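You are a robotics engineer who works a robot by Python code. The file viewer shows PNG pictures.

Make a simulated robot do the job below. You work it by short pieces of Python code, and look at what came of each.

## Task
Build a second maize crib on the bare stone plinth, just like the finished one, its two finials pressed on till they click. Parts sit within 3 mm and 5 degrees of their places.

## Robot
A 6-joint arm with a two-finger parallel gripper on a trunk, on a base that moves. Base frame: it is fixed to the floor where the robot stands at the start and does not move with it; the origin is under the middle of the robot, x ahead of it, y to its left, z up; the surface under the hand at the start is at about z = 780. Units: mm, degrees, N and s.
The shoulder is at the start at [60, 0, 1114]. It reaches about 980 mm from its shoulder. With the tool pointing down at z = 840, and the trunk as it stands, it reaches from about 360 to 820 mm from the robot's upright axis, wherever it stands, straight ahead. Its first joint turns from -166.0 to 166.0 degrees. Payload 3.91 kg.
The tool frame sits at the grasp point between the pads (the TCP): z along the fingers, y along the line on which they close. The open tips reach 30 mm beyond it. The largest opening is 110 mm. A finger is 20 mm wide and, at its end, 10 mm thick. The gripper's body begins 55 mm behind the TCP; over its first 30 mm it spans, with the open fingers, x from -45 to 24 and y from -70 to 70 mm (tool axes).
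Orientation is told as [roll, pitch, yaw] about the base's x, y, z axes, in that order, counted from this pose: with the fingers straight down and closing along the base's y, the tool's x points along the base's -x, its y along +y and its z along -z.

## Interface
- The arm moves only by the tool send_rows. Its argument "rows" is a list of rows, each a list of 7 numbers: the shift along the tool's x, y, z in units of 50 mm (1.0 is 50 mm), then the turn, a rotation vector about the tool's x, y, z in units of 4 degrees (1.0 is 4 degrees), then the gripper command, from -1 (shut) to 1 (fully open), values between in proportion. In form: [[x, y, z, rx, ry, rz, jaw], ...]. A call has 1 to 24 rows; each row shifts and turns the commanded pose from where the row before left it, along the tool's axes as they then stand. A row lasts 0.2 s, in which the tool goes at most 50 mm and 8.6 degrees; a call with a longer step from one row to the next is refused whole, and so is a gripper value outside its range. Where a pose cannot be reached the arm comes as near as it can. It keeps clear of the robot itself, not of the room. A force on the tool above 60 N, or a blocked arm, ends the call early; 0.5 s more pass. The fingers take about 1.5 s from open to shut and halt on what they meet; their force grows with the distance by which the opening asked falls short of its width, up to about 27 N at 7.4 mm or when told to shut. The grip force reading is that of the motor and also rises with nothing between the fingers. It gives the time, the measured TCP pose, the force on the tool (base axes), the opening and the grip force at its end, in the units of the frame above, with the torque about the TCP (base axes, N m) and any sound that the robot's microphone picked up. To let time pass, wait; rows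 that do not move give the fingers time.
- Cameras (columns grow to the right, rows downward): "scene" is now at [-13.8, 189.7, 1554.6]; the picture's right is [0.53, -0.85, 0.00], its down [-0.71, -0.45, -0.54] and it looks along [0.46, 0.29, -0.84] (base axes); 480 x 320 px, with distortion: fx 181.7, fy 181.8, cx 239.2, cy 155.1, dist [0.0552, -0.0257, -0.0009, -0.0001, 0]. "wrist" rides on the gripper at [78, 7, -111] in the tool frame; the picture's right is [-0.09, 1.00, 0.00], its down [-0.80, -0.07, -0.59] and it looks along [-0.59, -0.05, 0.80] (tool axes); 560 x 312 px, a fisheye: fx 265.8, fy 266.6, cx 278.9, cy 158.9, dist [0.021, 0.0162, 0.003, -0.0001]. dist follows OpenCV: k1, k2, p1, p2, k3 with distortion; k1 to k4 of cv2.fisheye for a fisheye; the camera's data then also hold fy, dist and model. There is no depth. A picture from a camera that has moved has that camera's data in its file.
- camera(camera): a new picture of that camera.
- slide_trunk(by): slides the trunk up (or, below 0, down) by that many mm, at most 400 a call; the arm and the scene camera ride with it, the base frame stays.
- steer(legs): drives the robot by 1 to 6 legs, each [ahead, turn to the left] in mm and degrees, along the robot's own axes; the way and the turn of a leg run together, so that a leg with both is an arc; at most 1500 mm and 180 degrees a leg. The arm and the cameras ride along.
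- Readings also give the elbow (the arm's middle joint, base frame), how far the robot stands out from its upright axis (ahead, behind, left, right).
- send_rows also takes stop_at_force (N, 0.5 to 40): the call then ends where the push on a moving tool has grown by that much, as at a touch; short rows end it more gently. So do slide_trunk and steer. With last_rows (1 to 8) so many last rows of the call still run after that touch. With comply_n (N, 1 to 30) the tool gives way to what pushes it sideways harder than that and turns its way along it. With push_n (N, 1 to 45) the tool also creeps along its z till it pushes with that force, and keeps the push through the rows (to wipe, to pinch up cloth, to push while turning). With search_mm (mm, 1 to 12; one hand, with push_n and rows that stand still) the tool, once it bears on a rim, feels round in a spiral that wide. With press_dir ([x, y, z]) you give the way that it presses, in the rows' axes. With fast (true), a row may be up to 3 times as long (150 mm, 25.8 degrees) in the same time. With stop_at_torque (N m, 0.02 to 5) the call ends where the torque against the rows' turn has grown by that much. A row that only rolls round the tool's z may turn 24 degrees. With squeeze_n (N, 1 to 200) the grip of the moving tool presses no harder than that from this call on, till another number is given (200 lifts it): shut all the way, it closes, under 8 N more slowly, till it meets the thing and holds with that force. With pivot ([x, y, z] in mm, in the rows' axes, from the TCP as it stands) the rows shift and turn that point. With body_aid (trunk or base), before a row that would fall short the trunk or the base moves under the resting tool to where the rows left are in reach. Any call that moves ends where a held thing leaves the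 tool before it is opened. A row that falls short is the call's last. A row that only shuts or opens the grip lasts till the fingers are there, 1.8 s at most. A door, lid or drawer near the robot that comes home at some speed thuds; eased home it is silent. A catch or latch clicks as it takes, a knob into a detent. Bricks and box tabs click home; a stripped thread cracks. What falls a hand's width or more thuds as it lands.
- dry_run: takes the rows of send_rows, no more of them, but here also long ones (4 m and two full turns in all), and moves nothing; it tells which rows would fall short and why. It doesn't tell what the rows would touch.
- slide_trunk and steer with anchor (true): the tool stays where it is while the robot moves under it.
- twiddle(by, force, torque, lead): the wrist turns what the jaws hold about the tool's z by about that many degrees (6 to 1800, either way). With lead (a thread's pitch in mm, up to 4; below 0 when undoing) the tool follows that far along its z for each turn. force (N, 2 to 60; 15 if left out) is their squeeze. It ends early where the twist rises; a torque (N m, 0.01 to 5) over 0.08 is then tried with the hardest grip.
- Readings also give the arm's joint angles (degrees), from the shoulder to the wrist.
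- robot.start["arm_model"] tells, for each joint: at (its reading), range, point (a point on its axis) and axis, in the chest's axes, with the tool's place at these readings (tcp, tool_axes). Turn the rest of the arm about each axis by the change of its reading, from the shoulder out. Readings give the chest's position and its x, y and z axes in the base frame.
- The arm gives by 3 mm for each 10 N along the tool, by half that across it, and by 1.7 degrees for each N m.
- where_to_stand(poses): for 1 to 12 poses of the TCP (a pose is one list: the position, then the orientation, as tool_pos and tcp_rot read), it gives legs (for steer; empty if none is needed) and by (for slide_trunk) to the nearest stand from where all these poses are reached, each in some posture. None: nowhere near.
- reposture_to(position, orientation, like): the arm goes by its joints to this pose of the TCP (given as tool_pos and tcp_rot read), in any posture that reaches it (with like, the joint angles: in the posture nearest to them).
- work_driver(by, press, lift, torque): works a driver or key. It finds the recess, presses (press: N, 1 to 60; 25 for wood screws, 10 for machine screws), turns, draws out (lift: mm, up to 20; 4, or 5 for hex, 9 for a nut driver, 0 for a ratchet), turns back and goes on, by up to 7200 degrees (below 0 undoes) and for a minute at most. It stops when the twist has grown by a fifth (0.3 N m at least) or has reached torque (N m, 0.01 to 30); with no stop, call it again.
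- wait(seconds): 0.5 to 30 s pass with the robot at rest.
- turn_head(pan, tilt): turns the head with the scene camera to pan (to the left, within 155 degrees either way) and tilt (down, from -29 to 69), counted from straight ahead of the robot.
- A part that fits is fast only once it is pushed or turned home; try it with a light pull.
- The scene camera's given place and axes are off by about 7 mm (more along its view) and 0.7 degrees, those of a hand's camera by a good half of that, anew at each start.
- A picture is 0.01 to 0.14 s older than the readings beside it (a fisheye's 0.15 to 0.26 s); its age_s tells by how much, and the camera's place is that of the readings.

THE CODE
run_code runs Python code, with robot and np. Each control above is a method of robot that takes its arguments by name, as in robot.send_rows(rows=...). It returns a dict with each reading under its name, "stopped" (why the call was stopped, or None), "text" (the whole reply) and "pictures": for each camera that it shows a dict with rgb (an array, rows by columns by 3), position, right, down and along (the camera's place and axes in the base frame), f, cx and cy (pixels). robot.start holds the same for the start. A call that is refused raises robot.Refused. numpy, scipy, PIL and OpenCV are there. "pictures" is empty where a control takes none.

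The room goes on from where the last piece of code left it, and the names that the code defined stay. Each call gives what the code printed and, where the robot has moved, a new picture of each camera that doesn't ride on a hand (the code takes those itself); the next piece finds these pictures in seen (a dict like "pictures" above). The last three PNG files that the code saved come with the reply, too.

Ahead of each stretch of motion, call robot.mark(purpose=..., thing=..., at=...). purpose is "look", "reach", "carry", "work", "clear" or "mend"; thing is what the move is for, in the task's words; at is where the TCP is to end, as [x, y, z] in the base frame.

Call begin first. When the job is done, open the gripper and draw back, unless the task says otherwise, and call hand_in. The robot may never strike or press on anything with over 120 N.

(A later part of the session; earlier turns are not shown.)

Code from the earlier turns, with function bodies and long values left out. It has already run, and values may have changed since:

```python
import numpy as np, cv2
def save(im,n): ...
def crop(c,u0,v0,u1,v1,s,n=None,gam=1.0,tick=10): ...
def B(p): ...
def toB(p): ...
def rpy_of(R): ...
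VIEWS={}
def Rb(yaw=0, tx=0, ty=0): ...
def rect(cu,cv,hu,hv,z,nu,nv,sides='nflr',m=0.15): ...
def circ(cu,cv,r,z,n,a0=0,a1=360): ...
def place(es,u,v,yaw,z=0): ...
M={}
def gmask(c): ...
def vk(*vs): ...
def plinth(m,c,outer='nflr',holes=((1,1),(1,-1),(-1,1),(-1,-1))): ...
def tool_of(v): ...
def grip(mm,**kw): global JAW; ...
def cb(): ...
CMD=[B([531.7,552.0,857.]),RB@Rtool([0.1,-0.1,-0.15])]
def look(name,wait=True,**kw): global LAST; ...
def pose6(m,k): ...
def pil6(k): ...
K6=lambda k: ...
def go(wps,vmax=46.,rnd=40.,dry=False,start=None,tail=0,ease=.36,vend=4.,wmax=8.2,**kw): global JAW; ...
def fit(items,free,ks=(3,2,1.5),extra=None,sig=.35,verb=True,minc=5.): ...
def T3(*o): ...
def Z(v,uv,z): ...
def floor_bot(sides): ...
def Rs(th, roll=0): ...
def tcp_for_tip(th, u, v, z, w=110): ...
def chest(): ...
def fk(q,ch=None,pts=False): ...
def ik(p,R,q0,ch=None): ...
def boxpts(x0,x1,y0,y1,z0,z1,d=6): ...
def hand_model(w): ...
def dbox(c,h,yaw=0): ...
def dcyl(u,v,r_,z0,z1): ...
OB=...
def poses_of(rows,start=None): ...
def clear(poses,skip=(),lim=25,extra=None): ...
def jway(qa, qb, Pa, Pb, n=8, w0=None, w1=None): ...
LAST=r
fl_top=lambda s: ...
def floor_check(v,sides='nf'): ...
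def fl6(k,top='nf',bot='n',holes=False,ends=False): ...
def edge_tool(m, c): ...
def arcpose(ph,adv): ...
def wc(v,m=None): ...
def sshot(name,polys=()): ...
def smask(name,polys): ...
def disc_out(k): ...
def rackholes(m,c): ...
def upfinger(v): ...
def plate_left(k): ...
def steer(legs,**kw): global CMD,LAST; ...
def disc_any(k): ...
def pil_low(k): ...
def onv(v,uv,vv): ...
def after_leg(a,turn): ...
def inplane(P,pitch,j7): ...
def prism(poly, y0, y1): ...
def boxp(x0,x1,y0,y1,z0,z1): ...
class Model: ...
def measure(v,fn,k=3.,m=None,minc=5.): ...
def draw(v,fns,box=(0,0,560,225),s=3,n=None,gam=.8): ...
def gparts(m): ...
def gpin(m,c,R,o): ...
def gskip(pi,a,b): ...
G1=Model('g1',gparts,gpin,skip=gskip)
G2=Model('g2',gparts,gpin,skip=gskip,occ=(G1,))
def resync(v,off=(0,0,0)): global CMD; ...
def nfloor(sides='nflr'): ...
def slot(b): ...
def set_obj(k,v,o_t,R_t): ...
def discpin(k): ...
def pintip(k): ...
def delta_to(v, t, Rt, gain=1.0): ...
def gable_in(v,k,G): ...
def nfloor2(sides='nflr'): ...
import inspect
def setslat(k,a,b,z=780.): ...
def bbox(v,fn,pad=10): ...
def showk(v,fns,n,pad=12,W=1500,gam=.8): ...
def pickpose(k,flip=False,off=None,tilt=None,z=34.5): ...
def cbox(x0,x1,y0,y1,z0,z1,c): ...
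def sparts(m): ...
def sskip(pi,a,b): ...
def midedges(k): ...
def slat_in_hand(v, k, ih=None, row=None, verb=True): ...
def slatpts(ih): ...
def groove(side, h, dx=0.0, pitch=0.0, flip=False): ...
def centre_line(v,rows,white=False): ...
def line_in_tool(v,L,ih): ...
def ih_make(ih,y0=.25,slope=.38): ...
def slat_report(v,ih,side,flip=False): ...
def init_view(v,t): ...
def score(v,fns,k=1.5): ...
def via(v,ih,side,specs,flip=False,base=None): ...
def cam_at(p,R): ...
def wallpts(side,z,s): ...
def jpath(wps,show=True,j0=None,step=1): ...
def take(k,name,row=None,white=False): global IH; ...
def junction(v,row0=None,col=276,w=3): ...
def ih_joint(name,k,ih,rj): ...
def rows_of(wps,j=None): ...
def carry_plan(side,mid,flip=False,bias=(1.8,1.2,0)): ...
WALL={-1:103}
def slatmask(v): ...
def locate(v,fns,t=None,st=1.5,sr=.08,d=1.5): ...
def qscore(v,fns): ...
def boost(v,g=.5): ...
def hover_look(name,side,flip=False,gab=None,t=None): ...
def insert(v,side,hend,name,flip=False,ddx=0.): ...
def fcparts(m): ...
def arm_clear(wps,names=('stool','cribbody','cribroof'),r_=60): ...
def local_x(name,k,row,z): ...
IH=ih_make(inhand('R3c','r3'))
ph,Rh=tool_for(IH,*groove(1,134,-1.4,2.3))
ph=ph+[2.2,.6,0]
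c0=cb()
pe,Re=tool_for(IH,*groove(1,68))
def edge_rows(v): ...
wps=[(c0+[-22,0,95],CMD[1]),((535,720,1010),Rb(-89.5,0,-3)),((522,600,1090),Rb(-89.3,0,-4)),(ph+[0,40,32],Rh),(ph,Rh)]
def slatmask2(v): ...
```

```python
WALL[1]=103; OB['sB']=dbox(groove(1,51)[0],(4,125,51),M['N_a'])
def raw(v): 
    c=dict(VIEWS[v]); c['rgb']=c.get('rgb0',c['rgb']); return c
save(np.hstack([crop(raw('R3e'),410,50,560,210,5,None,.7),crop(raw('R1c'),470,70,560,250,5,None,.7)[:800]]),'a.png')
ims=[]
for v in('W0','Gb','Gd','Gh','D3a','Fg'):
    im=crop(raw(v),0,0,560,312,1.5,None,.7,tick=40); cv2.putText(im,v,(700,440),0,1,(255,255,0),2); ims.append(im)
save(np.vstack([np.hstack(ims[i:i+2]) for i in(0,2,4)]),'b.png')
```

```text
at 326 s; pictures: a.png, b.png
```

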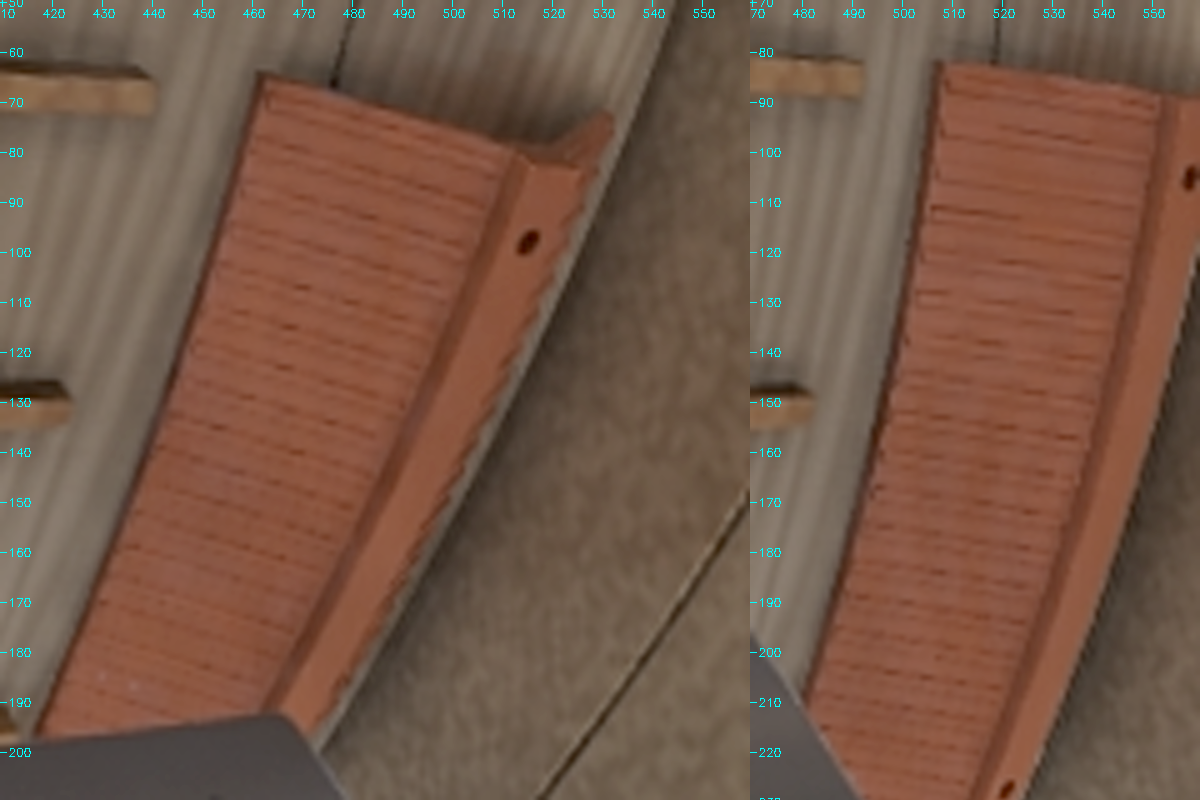

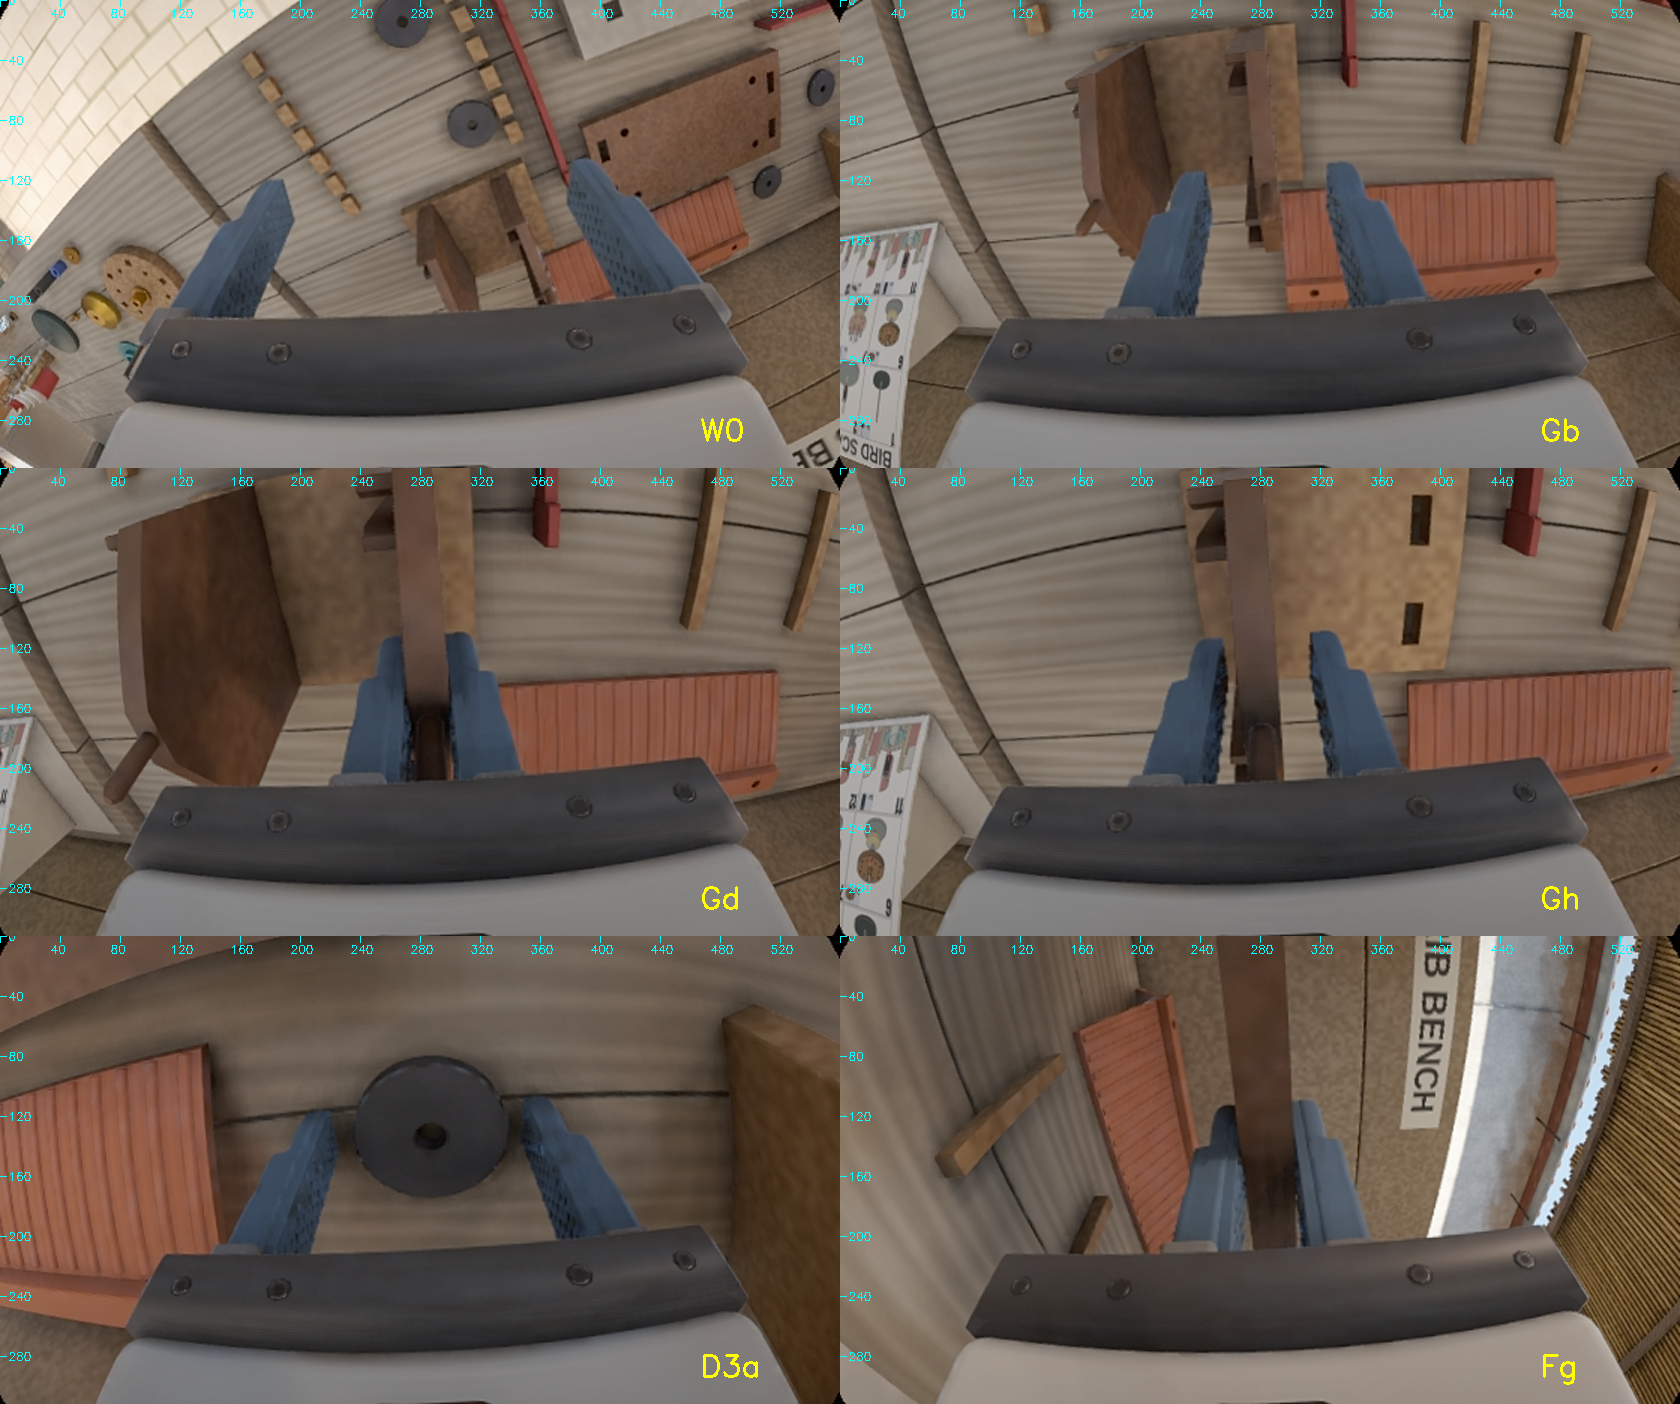

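```python
print(T3(('R3e',(515,97.7)),('Gb',(465,181))),T3(('R1c',(520.7,227.5)),('Gb',(316,195))))
print('eave',T3(('R3e',(461.5,64)),('Gb',(476,119))),'ridge corner',T3(('R3e',(515,82)),('Gb',(477,176))))
M.update(RF_u=905.,RF_v=53.,RF_z=780.,RF_a=0.,RF_rx=0.,RF_ry=0.,RL=155.,RW=93.,Re=6.,Rsl=.575,Rr=12.,RH=68.,Rhr=4.6,Rhv=131.6,RLr=155.)
def rparts(m):
    W,e,s,r_=m['RW'],m['Re'],m['Rsl'],m['Rr']; zr=e+(W-r_)*s; ps=[]
    for g in(1,-1): ps.append(prism([(g*W,e),(g*(W-e*s),0),(g*r_,zr-e*(1+s*s)),(g*r_,zr)],-m['RL'],m['RL']))
    ps.append(boxp(-r_,r_,-m['RLr'],m['RLr'],zr-4,m['RH']))
    return ps
def rextra(m,c,R,o):
    es=[]
    for g in(1,-1): es+=circ(0,g*m['Rhv'],m['Rhr'],m['RH'],10)
    return es
RFm=Model('RF',rparts,extra=rextra,step=10)
ims=[draw('R3e',[RFm],(410,50,560,210),5,None,1.3),draw('Gb',[RFm],(280,90,490,250),5,None,.7)]
save(np.hstack(ims),'a.png')
```

```text
(array([900.2, 183.4, 838.8]), np.float64(0.14)) (array([900.5, -79.5, 838.6]), np.float64(0.68))
eave (array([811.1, 211.2, 783.3]), np.float64(0.05)) ridge corner (array([892.7, 209.2, 835.2]), np.float64(0.97))
at 326 s; pictures: a.png
```

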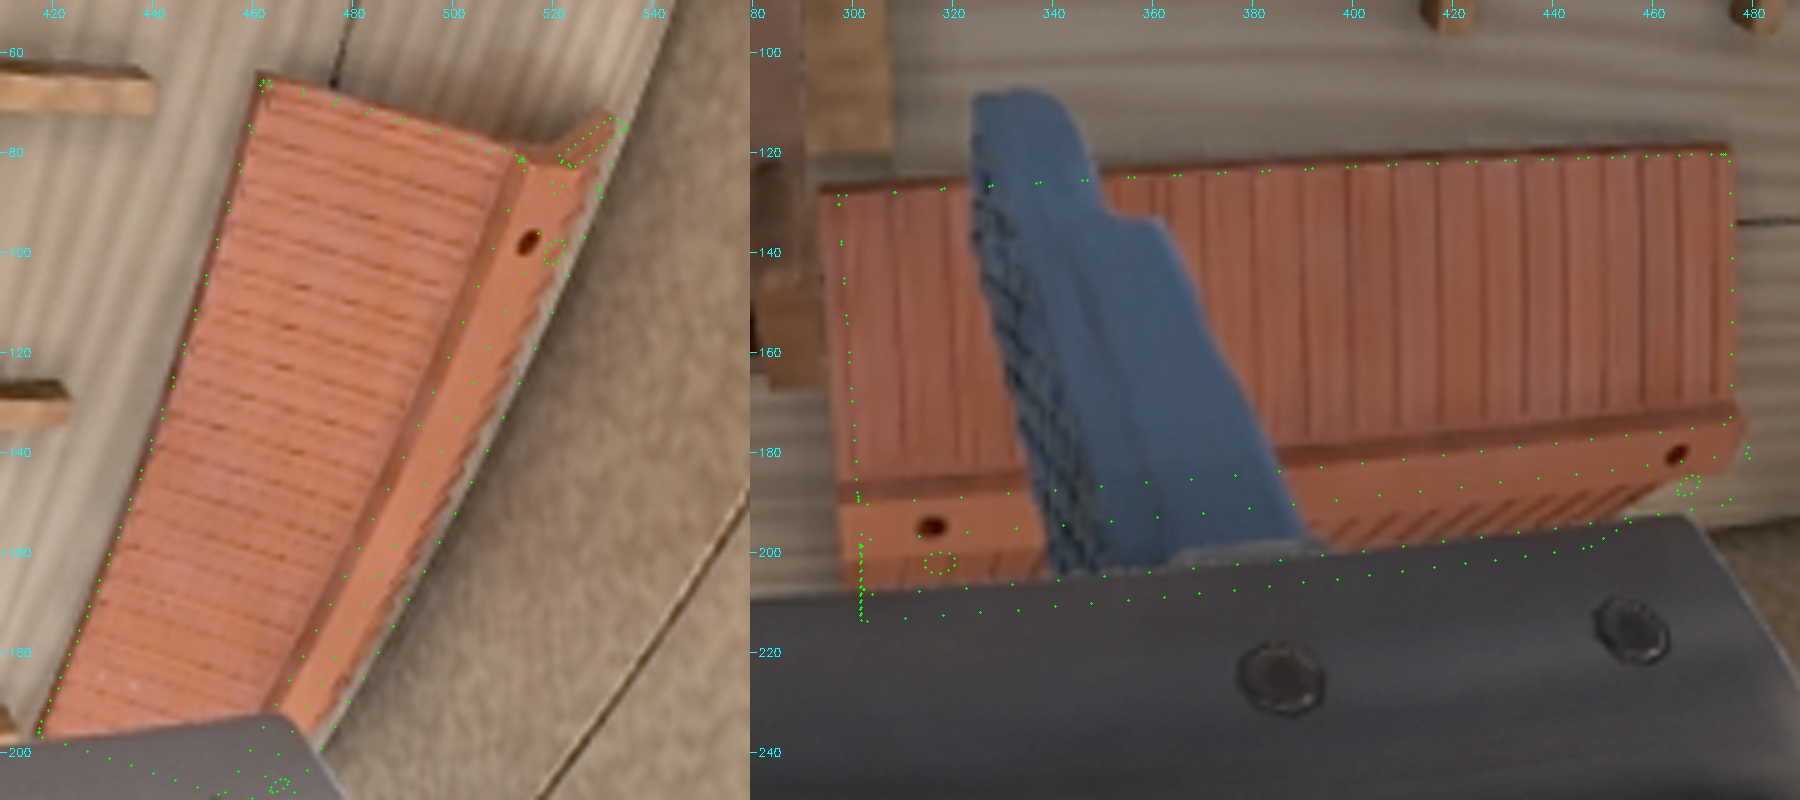

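```python
M.update(RF_u=900.5,RF_v=52.,RL=158.5,RLr=158.5,RW=90.,Re=4.5,RH=58.8,Rsl=.575,Rr=12.)
VR=['R1c','R1d','W1c','R4c','R2c','W2c','R3e','R3f','R2d','W2d','Gb','Gd','Gh','D3a','Fg','R1e','R4d']
for v in VR: print(v,(bbox(v,RFm) or (0,0))[1],end='; ')
it=[(v,RFm) for v in VR]
fit(it,['RF_u','RF_v','RF_a'],ks=(3,2))
fit(it,['RF_u','RF_v','RF_a','RL','RLr','RW','Re','RH','Rsl','Rr','Rhr','Rhv'],ks=(2.5,2,1.5))
ims=[draw('R3e',[RFm],(410,50,560,210),5,None,1.3),draw('Gb',[RFm],(280,90,490,250),5,None,.7)]
save(np.hstack(ims),'a.png')
ims=[draw('Fg',[RFm],(140,20,260,220),4,None,.7),draw('D3a',[RFm],(0,65,170,265),4,None,.7)]
save(np.hstack(ims),'b.png')
```

```text
R1c 325; R1d 277; W1c 309; R4c 294; R2c 297; W2c 340; R3e 384; R3f 331; R2d 131; W2d 178; Gb 384; Gd 302; Gh 343; D3a 69; Fg 371; R1e 145; R4d 105; RF_u=900.59(0.04) RF_v=52.51(0.05) RF_a=0.17(0.02)
{'R1c': (89, 0.35), 'R1d': (85, 0.34), 'W1c': (95, 0.34), 'R4c': (87, 0.39), 'R2c': (125, 0.26), 'W2c': (131, 0.34), 'R3e': (141, 0.32), 'R3f': (82, 0.29), 'R2d': (50, 0.24), 'W2d': (39, 0.28), 'Gb': (135, 0.93), 'Gd': (80, 0.3), 'Gh': (82, 0.43), 'D3a': (40, 0.51), 'Fg': (62, 0.86), 'R1e': (56, 0.38), 'R4d': (48, 0.35)}
RF_u=900.94(0.11) RF_v=51.91(0.06) RF_a=0.26(0.02) RL=159.60(0.06) RLr=159.06(0.18) RW=90.34(0.09) Re=4.42(0.12) RH=59.67(0.08) Rsl=0.59(0.00) Rr=13.65(0.07) Rhr=4.52(0.09) Rhv=131.18(0.11)
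{'R1c': (90, 0.14), 'R1d': (85, 0.21), 'W1c': (91, 0.28), 'R4c': (86, 0.24), 'R2c': (122, 0.27), 'W2c': (132, 0.28), 'R3e': (107, 0.27), 'R3f': (73, 0.17), 'R2d': (50, 0.34), 'W2d': (40, 0.37), 'Gb': (128, 0.68), 'Gd': (73, 0.35), 'Gh': (73, 0.36), 'D3a': (35, 0.72), 'Fg': (57, 0.51), 'R1e': (56, 0.48), 'R4d': (47, 0.19)}
at 326 s; pictures: a.png, b.png
```

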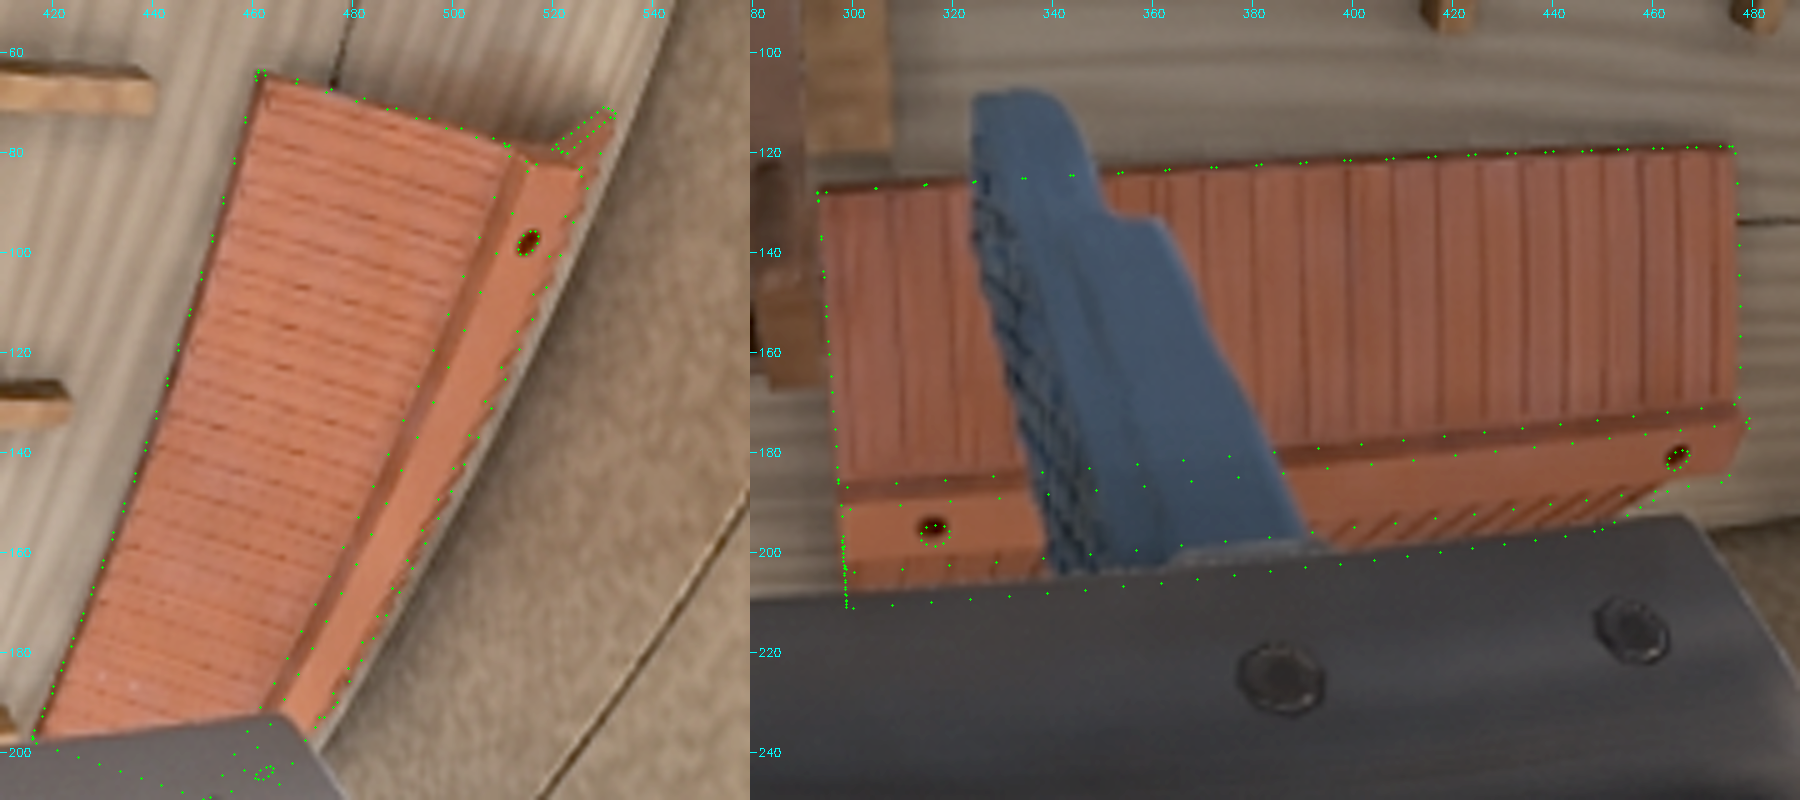

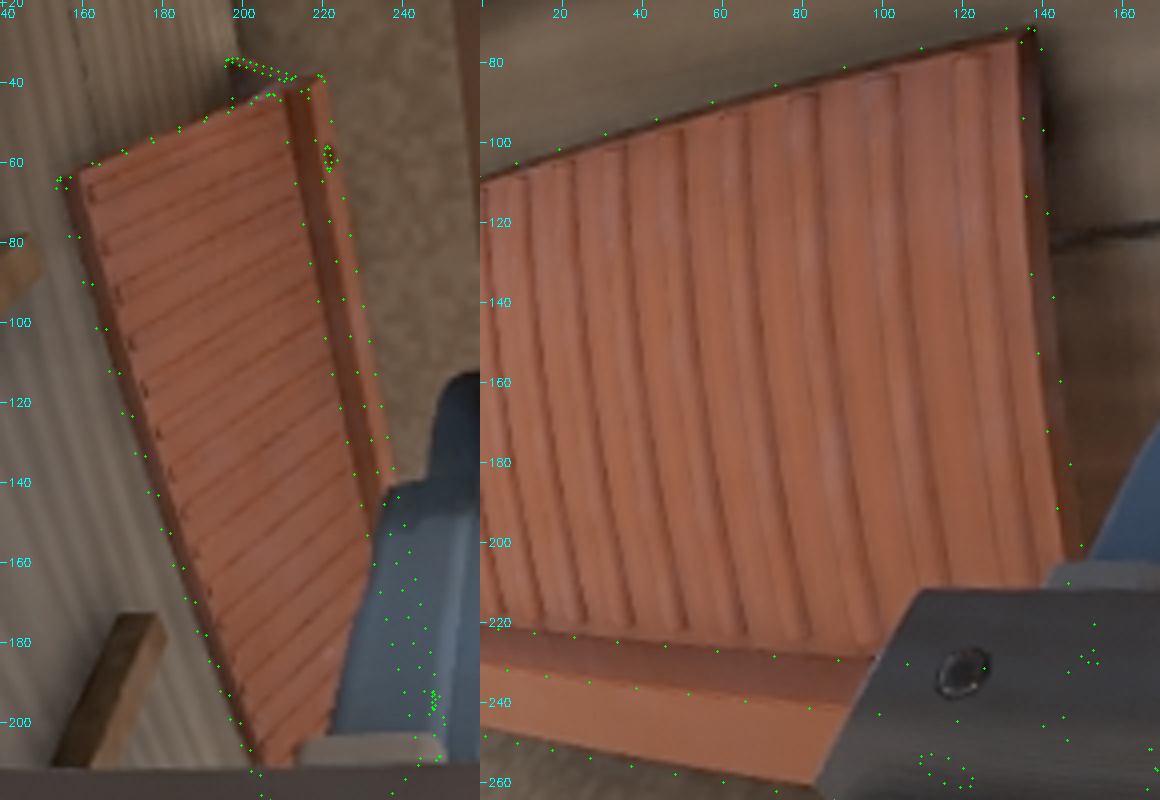

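```python
print('backboard foot',Z('R3e',(536,50+22),780),Z('R3e',(500,150),780),Z('Sm',(200,118),780))
print('chest front',[T3(('R1c',a),('R2c',b)) for a,b in [((131,163),(71,167))]], 'column foot',T3(('R1c',(155,47)),('R2c',(127,52))))
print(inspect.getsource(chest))
print(robot.where_to_stand(poses=[list(B([901,52,860]))+list(rpy_of(Rb(-90))),list(B([468,172,1061]))+list(rpy_of(Rb(-90))),list(B([880,52,1000]))+list(rpy_of(Rb(-90)))])['text'])
c0=cb()
wps=[(c0+[0,0,75],CMD[1],28),((535,215,1115),Rb(-89.5,0,-1),36),((540,135,1130),Rb(-89.7,0,0),44)]
rows=rows_of(wps,28); clear(poses_of(rows),lim=30); print(len(rows))
```

```text
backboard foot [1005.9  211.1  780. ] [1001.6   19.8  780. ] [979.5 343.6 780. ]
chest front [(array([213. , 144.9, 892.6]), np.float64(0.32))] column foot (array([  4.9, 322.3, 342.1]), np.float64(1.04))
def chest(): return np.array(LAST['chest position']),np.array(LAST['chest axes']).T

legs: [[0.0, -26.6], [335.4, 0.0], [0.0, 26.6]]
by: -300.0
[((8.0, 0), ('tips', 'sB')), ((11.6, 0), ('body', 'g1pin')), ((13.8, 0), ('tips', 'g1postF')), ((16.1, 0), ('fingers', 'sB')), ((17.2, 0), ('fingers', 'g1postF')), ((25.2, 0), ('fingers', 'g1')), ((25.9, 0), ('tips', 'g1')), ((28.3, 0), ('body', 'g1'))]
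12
at 326 s; pictures: scene
```

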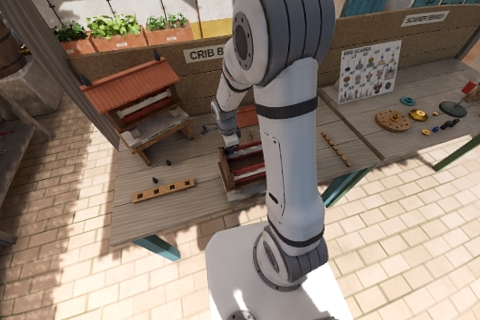

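```python
robot.mark(purpose='clear',thing='red slat',at=list(B(wps[-1][0])))
grip(28)
go(wps)
robot.mark(purpose='reach',thing='roof',at=list(B([901,52,861])))
steer([[68,0]])
look('Oa',show=False); slatmask('Oa'); VIEWS['Oa']['mask']=gmask(VIEWS['Oa'])
draw('Oa',[G1,G2,RFm],(0,0,560,312),3,'a.png',.7);
```

```text
t 327.2 tcp(b) [521.7 262.1 987.3] rpy(b) [  0.   -2.6 -89. ] F(b) [-0.1  0.6  0.8] M(b) [-0.01 -0.01  0.03] w 28.0 gf 0.1 stop None
   > mean force: [0.22, 0.11, 0.95]
   > joints allow a turn about the tool's z of: [70.0, -270.0]
   cmd [524.8 262.8 987.9] [ -0.13  -2.79 -88.96]
rows 12
t 330.2 tcp(b) [ 535.5  133.2 1129.7] rpy(b) [  0.1   0.1 -90.1] F(b) [-1.2 -0.2  0.1] M(b) [-0.01  0.    0.  ] w 43.8 gf 0.1 stop None
   > joints allow a turn about the tool's z of: [90.0, -250.0]
   cmd [ 540.  135. 1130.] [  0.    0.  -89.7]
t 331.6 tcp(b) [ 604.7  127.1 1129.5] rpy(b) [  0.    0.  -90.1] F(b) [0.2 1.4 0.2] M(b) [-0.01  0.04  0.  ] w 43.8 gf 0.1 stop None
   base [19.8, 252.9, 17.2] S(b) [ 177.  219. 1113.] cmd [ 610.7  129.3 1130. ] [  0.    0.  -89.7]
mean force [ 0.54 -0.01  0.3 ] M [ 0.035  0.007 -0.01 ]
Oa cam-derived tcp [ 601.83  127.92 1128.55] [  0.04  -0.05 -90.14]
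at 332 s; pictures: scene, a.png
```

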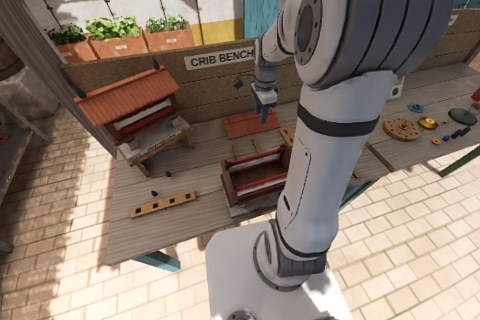

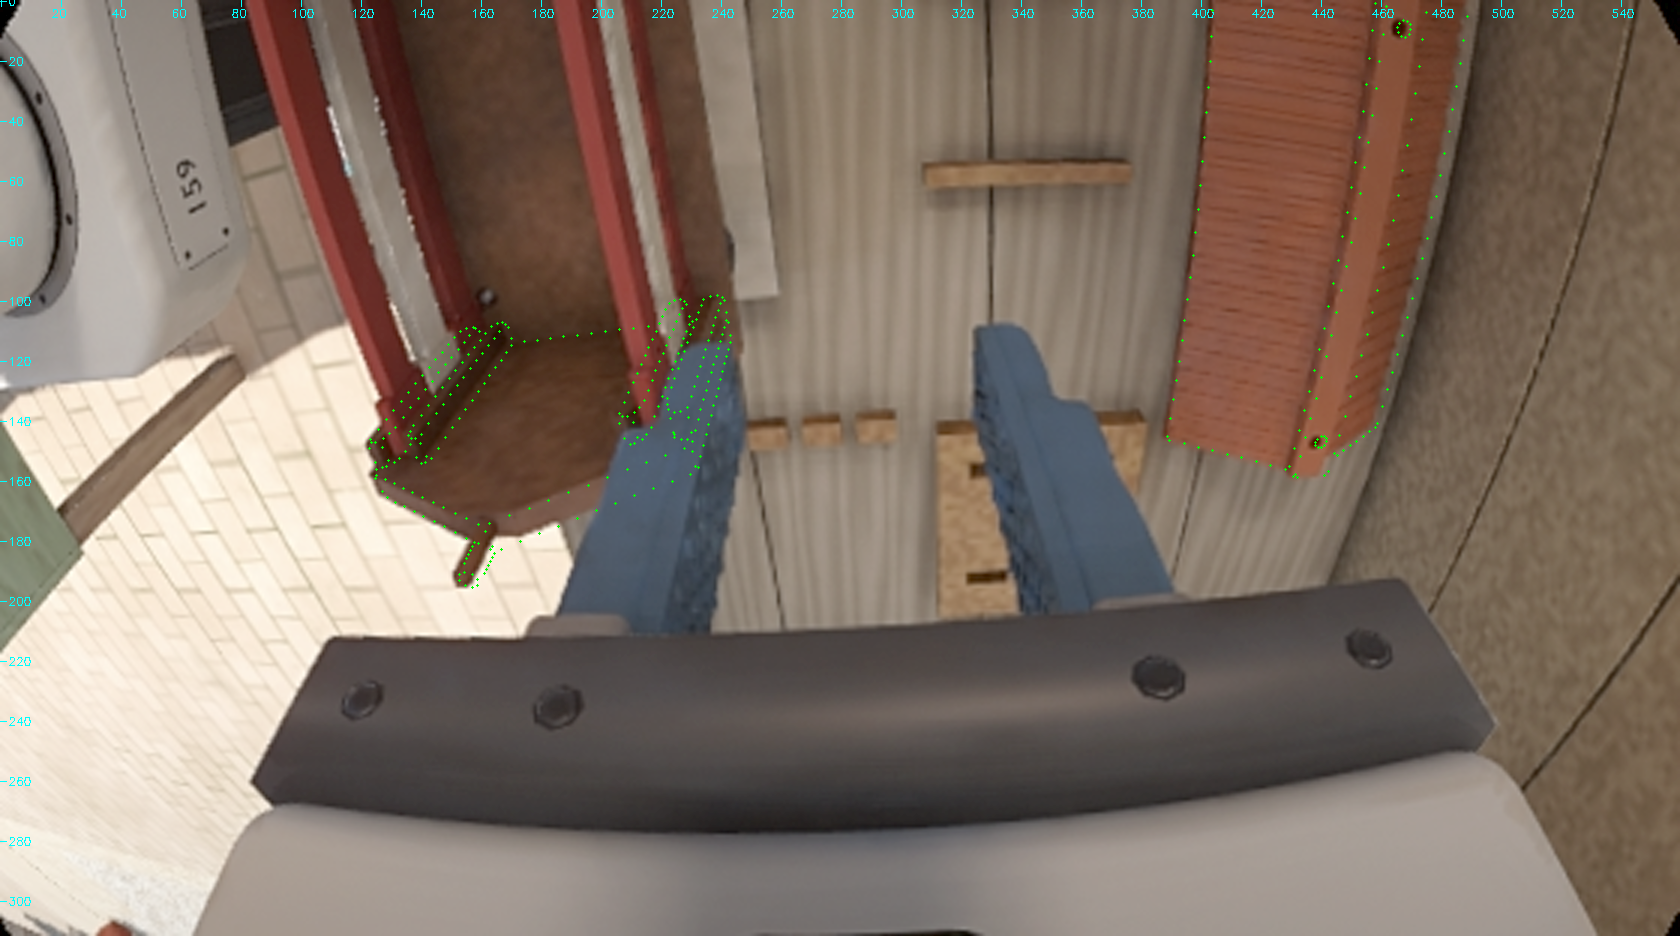

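```python
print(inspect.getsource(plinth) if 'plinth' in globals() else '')
M.update(b1_u=704.5,b1_v=203.,b1_z=780.,b1_a=0.,b2_u=704.5,b2_v=83.,b2_z=780.,b2_a=0.,bl=57.,bw=6.,bh=13.)
bparts=lambda m:[boxp(-m['bl'],m['bl'],-m['bw'],m['bw'],0,m['bh'])]
B1=Model('b1',bparts,step=6); B2=Model('b2',bparts,step=6)
M.update(gr_u=720.,gr_v=-172.,gr_z=780.,gr_a=0.,gru=73.,grv=86.,grh=18.)
GR=Model('gr',lambda m:[boxp(-m['gru'],m['gru'],-m['grv'],m['grv'],0,m['grh'])],step=8)
VB=['R1c','R1d','W1c','R4c','R2c','W2c','R3e','R3f','R1e','R4d','W1d','W2d']
it=[(v,b) for v in VB for b in(B1,B2)]
fit(it,['b1_u','b1_v','b2_u','b2_v'],ks=(4,3)); fit(it,['b1_u','b1_v','b1_a','b2_u','b2_v','b2_a','bl','bw','bh'],ks=(2,1.5));
def wallmodel(side,lv):
    k='S%d%d'%(side+1,lv); o,R_=groove(side,lv*34.2); M.update(zip(K6(k),[*o,0.,0.,M['N_a']+90])); return Model(k,sparts,skip=sskip,step=12.)
WS={(s,l):wallmodel(s,l) for s in(-1,1) for l in range(3)}
G2o=Model('g2',G2.parts,extra=G2.extra,occ=tuple(WS.values()))
def plinth_far(m,c): return place(rect(0,0,m['pl_hu'],m['pl_hv'],0,14,30,'f'),m['pl_u'],m['pl_v'],m['pl_a'],m['pl_z'])
boost('Oa',.7)
locate('Oa',[G2o,B2,RFm,WS[(-1,2)],WS[(1,2)]],toB(LAST['tool_pos']))
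draw('Oa',[G2o,B2,GR,WS[(-1,2)],WS[(1,2)],plinth_far,nfloor2()],(80,0,400,210),5,'a.png',1);
```

```text
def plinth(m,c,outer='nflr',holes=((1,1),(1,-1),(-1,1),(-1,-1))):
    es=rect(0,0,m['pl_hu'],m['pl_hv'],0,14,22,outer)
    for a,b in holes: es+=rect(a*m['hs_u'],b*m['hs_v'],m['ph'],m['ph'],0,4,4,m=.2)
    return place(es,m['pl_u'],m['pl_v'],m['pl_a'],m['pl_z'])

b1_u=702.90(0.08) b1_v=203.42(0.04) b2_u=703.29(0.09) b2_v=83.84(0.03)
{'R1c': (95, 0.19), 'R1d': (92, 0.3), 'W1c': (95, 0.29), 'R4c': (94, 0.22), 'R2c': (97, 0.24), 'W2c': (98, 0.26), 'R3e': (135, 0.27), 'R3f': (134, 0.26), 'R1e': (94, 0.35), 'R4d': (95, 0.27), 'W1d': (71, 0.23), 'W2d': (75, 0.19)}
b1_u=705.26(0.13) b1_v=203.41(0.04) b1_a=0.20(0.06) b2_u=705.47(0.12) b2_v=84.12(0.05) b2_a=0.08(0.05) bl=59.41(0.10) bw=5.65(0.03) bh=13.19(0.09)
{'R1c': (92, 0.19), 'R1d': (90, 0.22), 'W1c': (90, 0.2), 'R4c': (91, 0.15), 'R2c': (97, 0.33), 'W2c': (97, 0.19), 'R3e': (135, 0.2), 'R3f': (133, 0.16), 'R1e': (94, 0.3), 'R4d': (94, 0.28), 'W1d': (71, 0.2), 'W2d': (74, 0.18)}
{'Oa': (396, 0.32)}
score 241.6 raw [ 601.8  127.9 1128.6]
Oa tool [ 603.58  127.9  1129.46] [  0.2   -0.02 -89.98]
at 332 s; pictures: a.png
```

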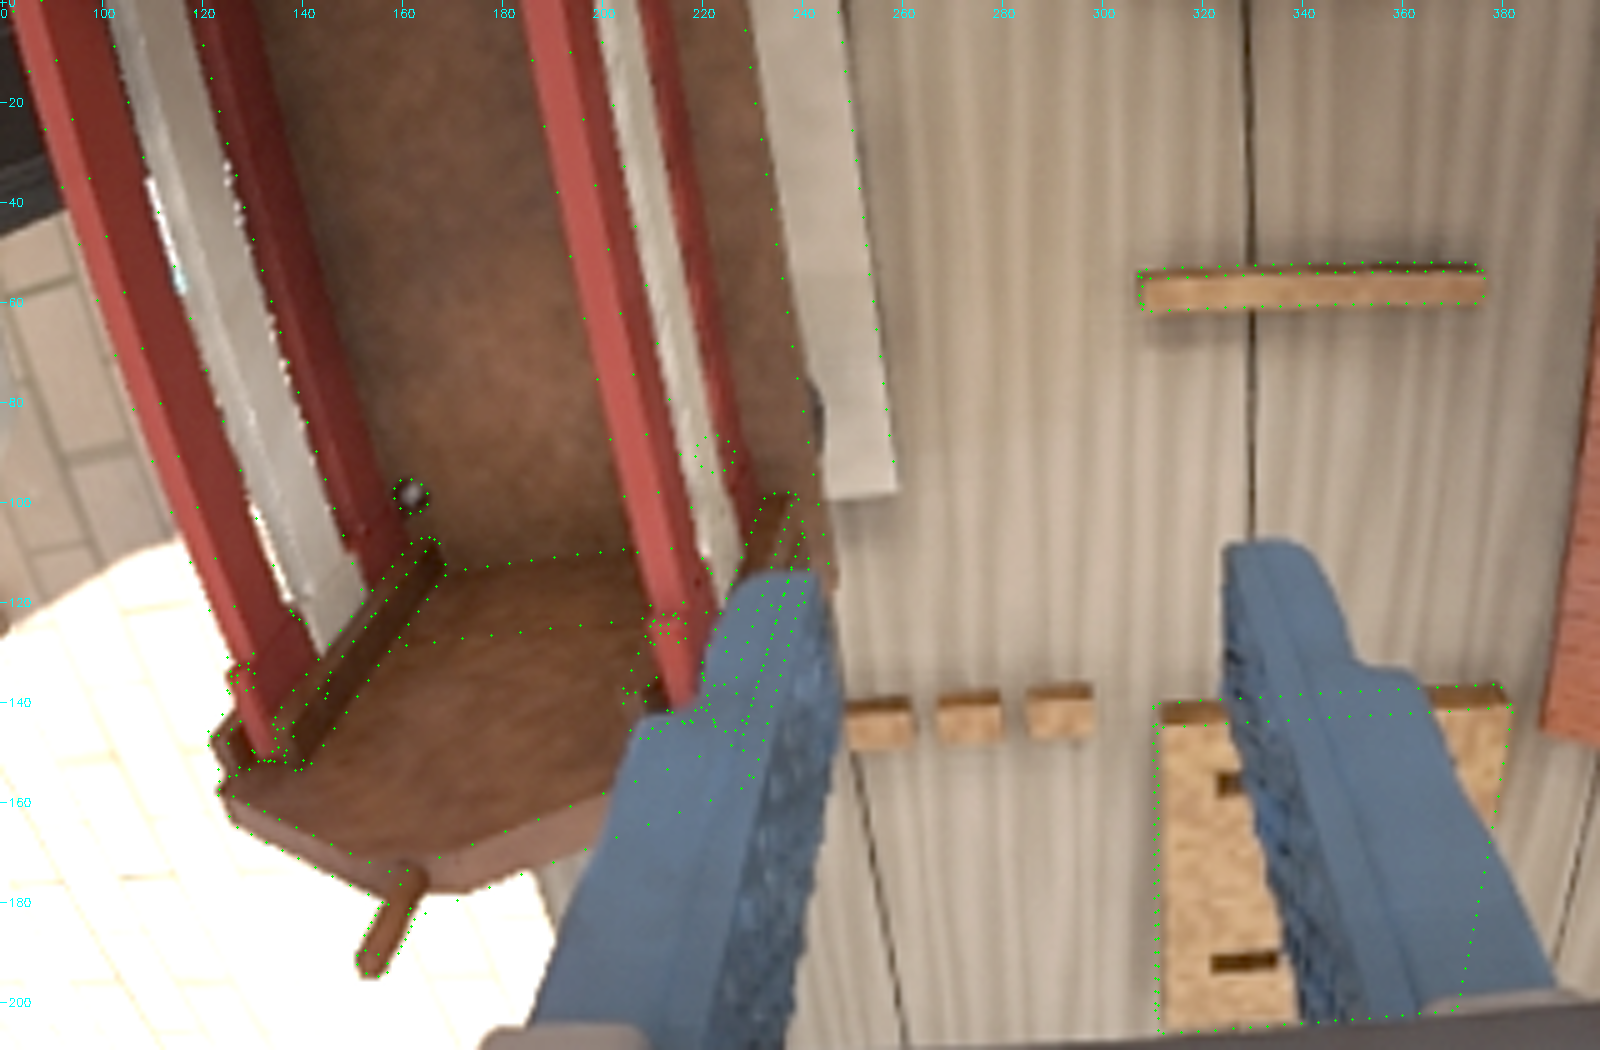

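```python
G1o=Model('g1',G1.parts,extra=G1.extra,occ=tuple(WS.values()))
fit([('Oa',GR)],['gr_u','gr_v','gr_a','gru','grh'],ks=(3,2,1.5))
gs={k:M[k] for k in K6('g1')+K6('g2')}
fit([('Oa',G2o)],['g2_u','g2_v','g2_rx'],ks=(1.5,1.5),minc=3)
fit([('R3e',G1o),('R3f',G1o)],['g1_u','g1_v','g1_rx'],ks=(1.5,1.5),minc=3)
def pin(k,z=170):
    R_,o=pose6(M,k); return o+R_@[0,0,z]
P1_,P2_=pin('g1'),pin('g2'); print(P1_,P2_,np.linalg.norm(P1_-P2_),(P1_+P2_)/2,np.degrees(np.arctan2(-(P1_-P2_)[0],(P1_-P2_)[1])))
M.update(gs); print(pin('g1'),pin('g2'))
resync('Oa',(.7,.3,0)); print(cb())
OB.pop('roofloose',None);OB.pop('roofloose2',None)
def roofsd(P):
    R_,o=pose6(M,'RF'); q=(P-o)@R_; x=np.abs(q[:,0])
    slab=np.maximum((q[:,2]-(M['Re']+(M['RW']-x)*M['Rsl']))*.86,x-M['RW']); rid=np.maximum(x-M['Rr'],q[:,2]-M['RH'])
    return np.maximum(np.minimum(slab,rid),np.abs(q[:,1])-M['RL'])
OB['roof']=roofsd; OB['backboard']=dbox((1013,0,1000),(10,900,220))
Rr_=Rb(-90+M['RF_a']); pr=np.array([M['RF_u'],M['RF_v'],780+51.5+29.6])
wps=[((850,62,1060),Rr_,50),(pr+[0,0,105],Rr_,50)]
rows=rows_of(wps+[(pr,Rr_,40)]); clear(poses_of(rows),lim=50); o=jpath(wps+[(pr,Rr_,40)],show=False); print(o.min(0).round(0),o.max(0).round(0)); go(wps+[(pr,Rr_,40)],dry=True)
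```

```text
gr_u=721.86(0.47) gr_v=-171.29(0.33) gr_a=0.15(0.22) gru=71.04(0.44) grh=17.94(0.69)
{'Oa': (24, 0.1)}
g2_u=469.03(0.09) g2_v=40.65(0.19) g2_rx=-0.02(0.09)
{'Oa': (153, 0.32)}
g1_u=466.77(0.03) g1_v=303.90(0.05) g1_rx=0.01(0.02)
{'R3e': (95, 0.19), 'R3f': (102, 0.19)}
[ 466.76634477  303.86076651 1054.15577183] [ 469.03557192   40.57603057 1054.15576103] 263.29451489151387 [ 467.90095835  172.21839854 1054.15576643] 0.49381487568731547
[ 466.75971568  303.86390423 1054.15577596] [ 469.40090769   40.7338629  1054.15577596]
[ 604.28213892  128.19978711 1129.45916403]
[((4.2, 16), ('tips', 'roof')), ((20.4, 16), ('fingers', 'roof')), ((40.4, 16), ('wrist', 'backboard')), ((45.9, 16), ('body', 'backboard'))]
[ 7. 12. 42. -0. 57. 77.  0.] [  8.  74. 111.   0.  71.  78.   0.]
every row is in reach
at 332 s; pictures: scene
```

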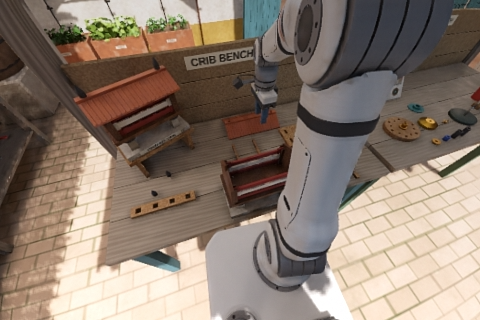

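```python
PC=np.array([467.95,172.25,M['N_z']]); PA=.52
go(wps)
look('Ob',show=False)
locate('Ob',[RFm,B2,GR],cb()); print((cb()-toB(tool_of('Ob')[0])).round(2))
draw('Ob',[RFm,B2,GR],(0,0,560,225),3,'a.png',.7); draw('Ob',[RFm],(200,100,380,210),8,'b.png',.7);
```

```text
rows 15
t 335.5 tcp(b) [901.6  52.  965.6] rpy(b) [ -0.4   0.  -89.6] F(b) [ 0.9 -1.   0.9] M(b) [0.   0.   0.02] w 50.1 gf 0.1 stop None
   > joints allow a turn about the tool's z of: [90.0, -250.0]
   cmd [900.9  51.9 966.1] [  0.     0.   -89.74]
mean force [-0.87  0.26  0.2 ] M [0.035 0.007 0.   ]
Ob cam-derived tcp [900.27  54.16 966.07] [ -0.22  -0.03 -89.56]
Traceback (most recent call last):
  File "code163", line 4, in <module>
    locate('Ob',[RFm,B2,GR],cb()); print((cb()-toB(tool_of('Ob')[0])).round(2))
    ~~~~~~^^^^^^^^^^^^^^^^^^^^^^^
  File "code138", line 8, in locate
    s=t+[du,dv,0]; init_view(v,s); cand.append((qscore(v,fns),s))
                                                ~~~~~~^^^^^^^
  File "code138", line 28, in qscore
    ok=(uv[:,0]>1)&(uv[:,0]<558)&(uv[:,1]>1)&(uv[:,1]<310); uv,t=uv[ok],t[ok]; i=uv.round().astype(int); ok=~VIEWS[v]['mask'][i[:,1],i[:,0]]; i,t=i[ok],t[ok]
                                                                                                             ~~~~~~~~^^^^^^^^
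KeyError: 'mask'
at 336 s; pictures: scene
```

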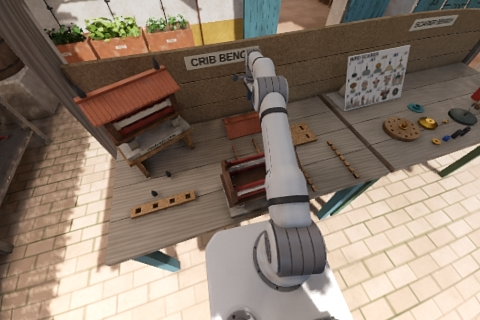

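```python
VIEWS['Ob']['mask']=gmask(VIEWS['Ob'])
locate('Ob',[RFm,B2,GR],cb()); print((cb()-toB(tool_of('Ob')[0])).round(2))
draw('Ob',[RFm,B2,GR],(0,0,560,225),3,'a.png',.7); draw('Ob',[RFm],(200,100,380,210),8,'b.png',.7);
```

```text
{'Ob': (116, 0.21)}
score 74.2 raw [900.3  54.2 966.1]
Ob tool [903.75  54.83 967.92] [ -0.28  -0.02 -89.54]
[-2.81 -2.92 -1.82]
at 336 s; pictures: a.png, b.png
```

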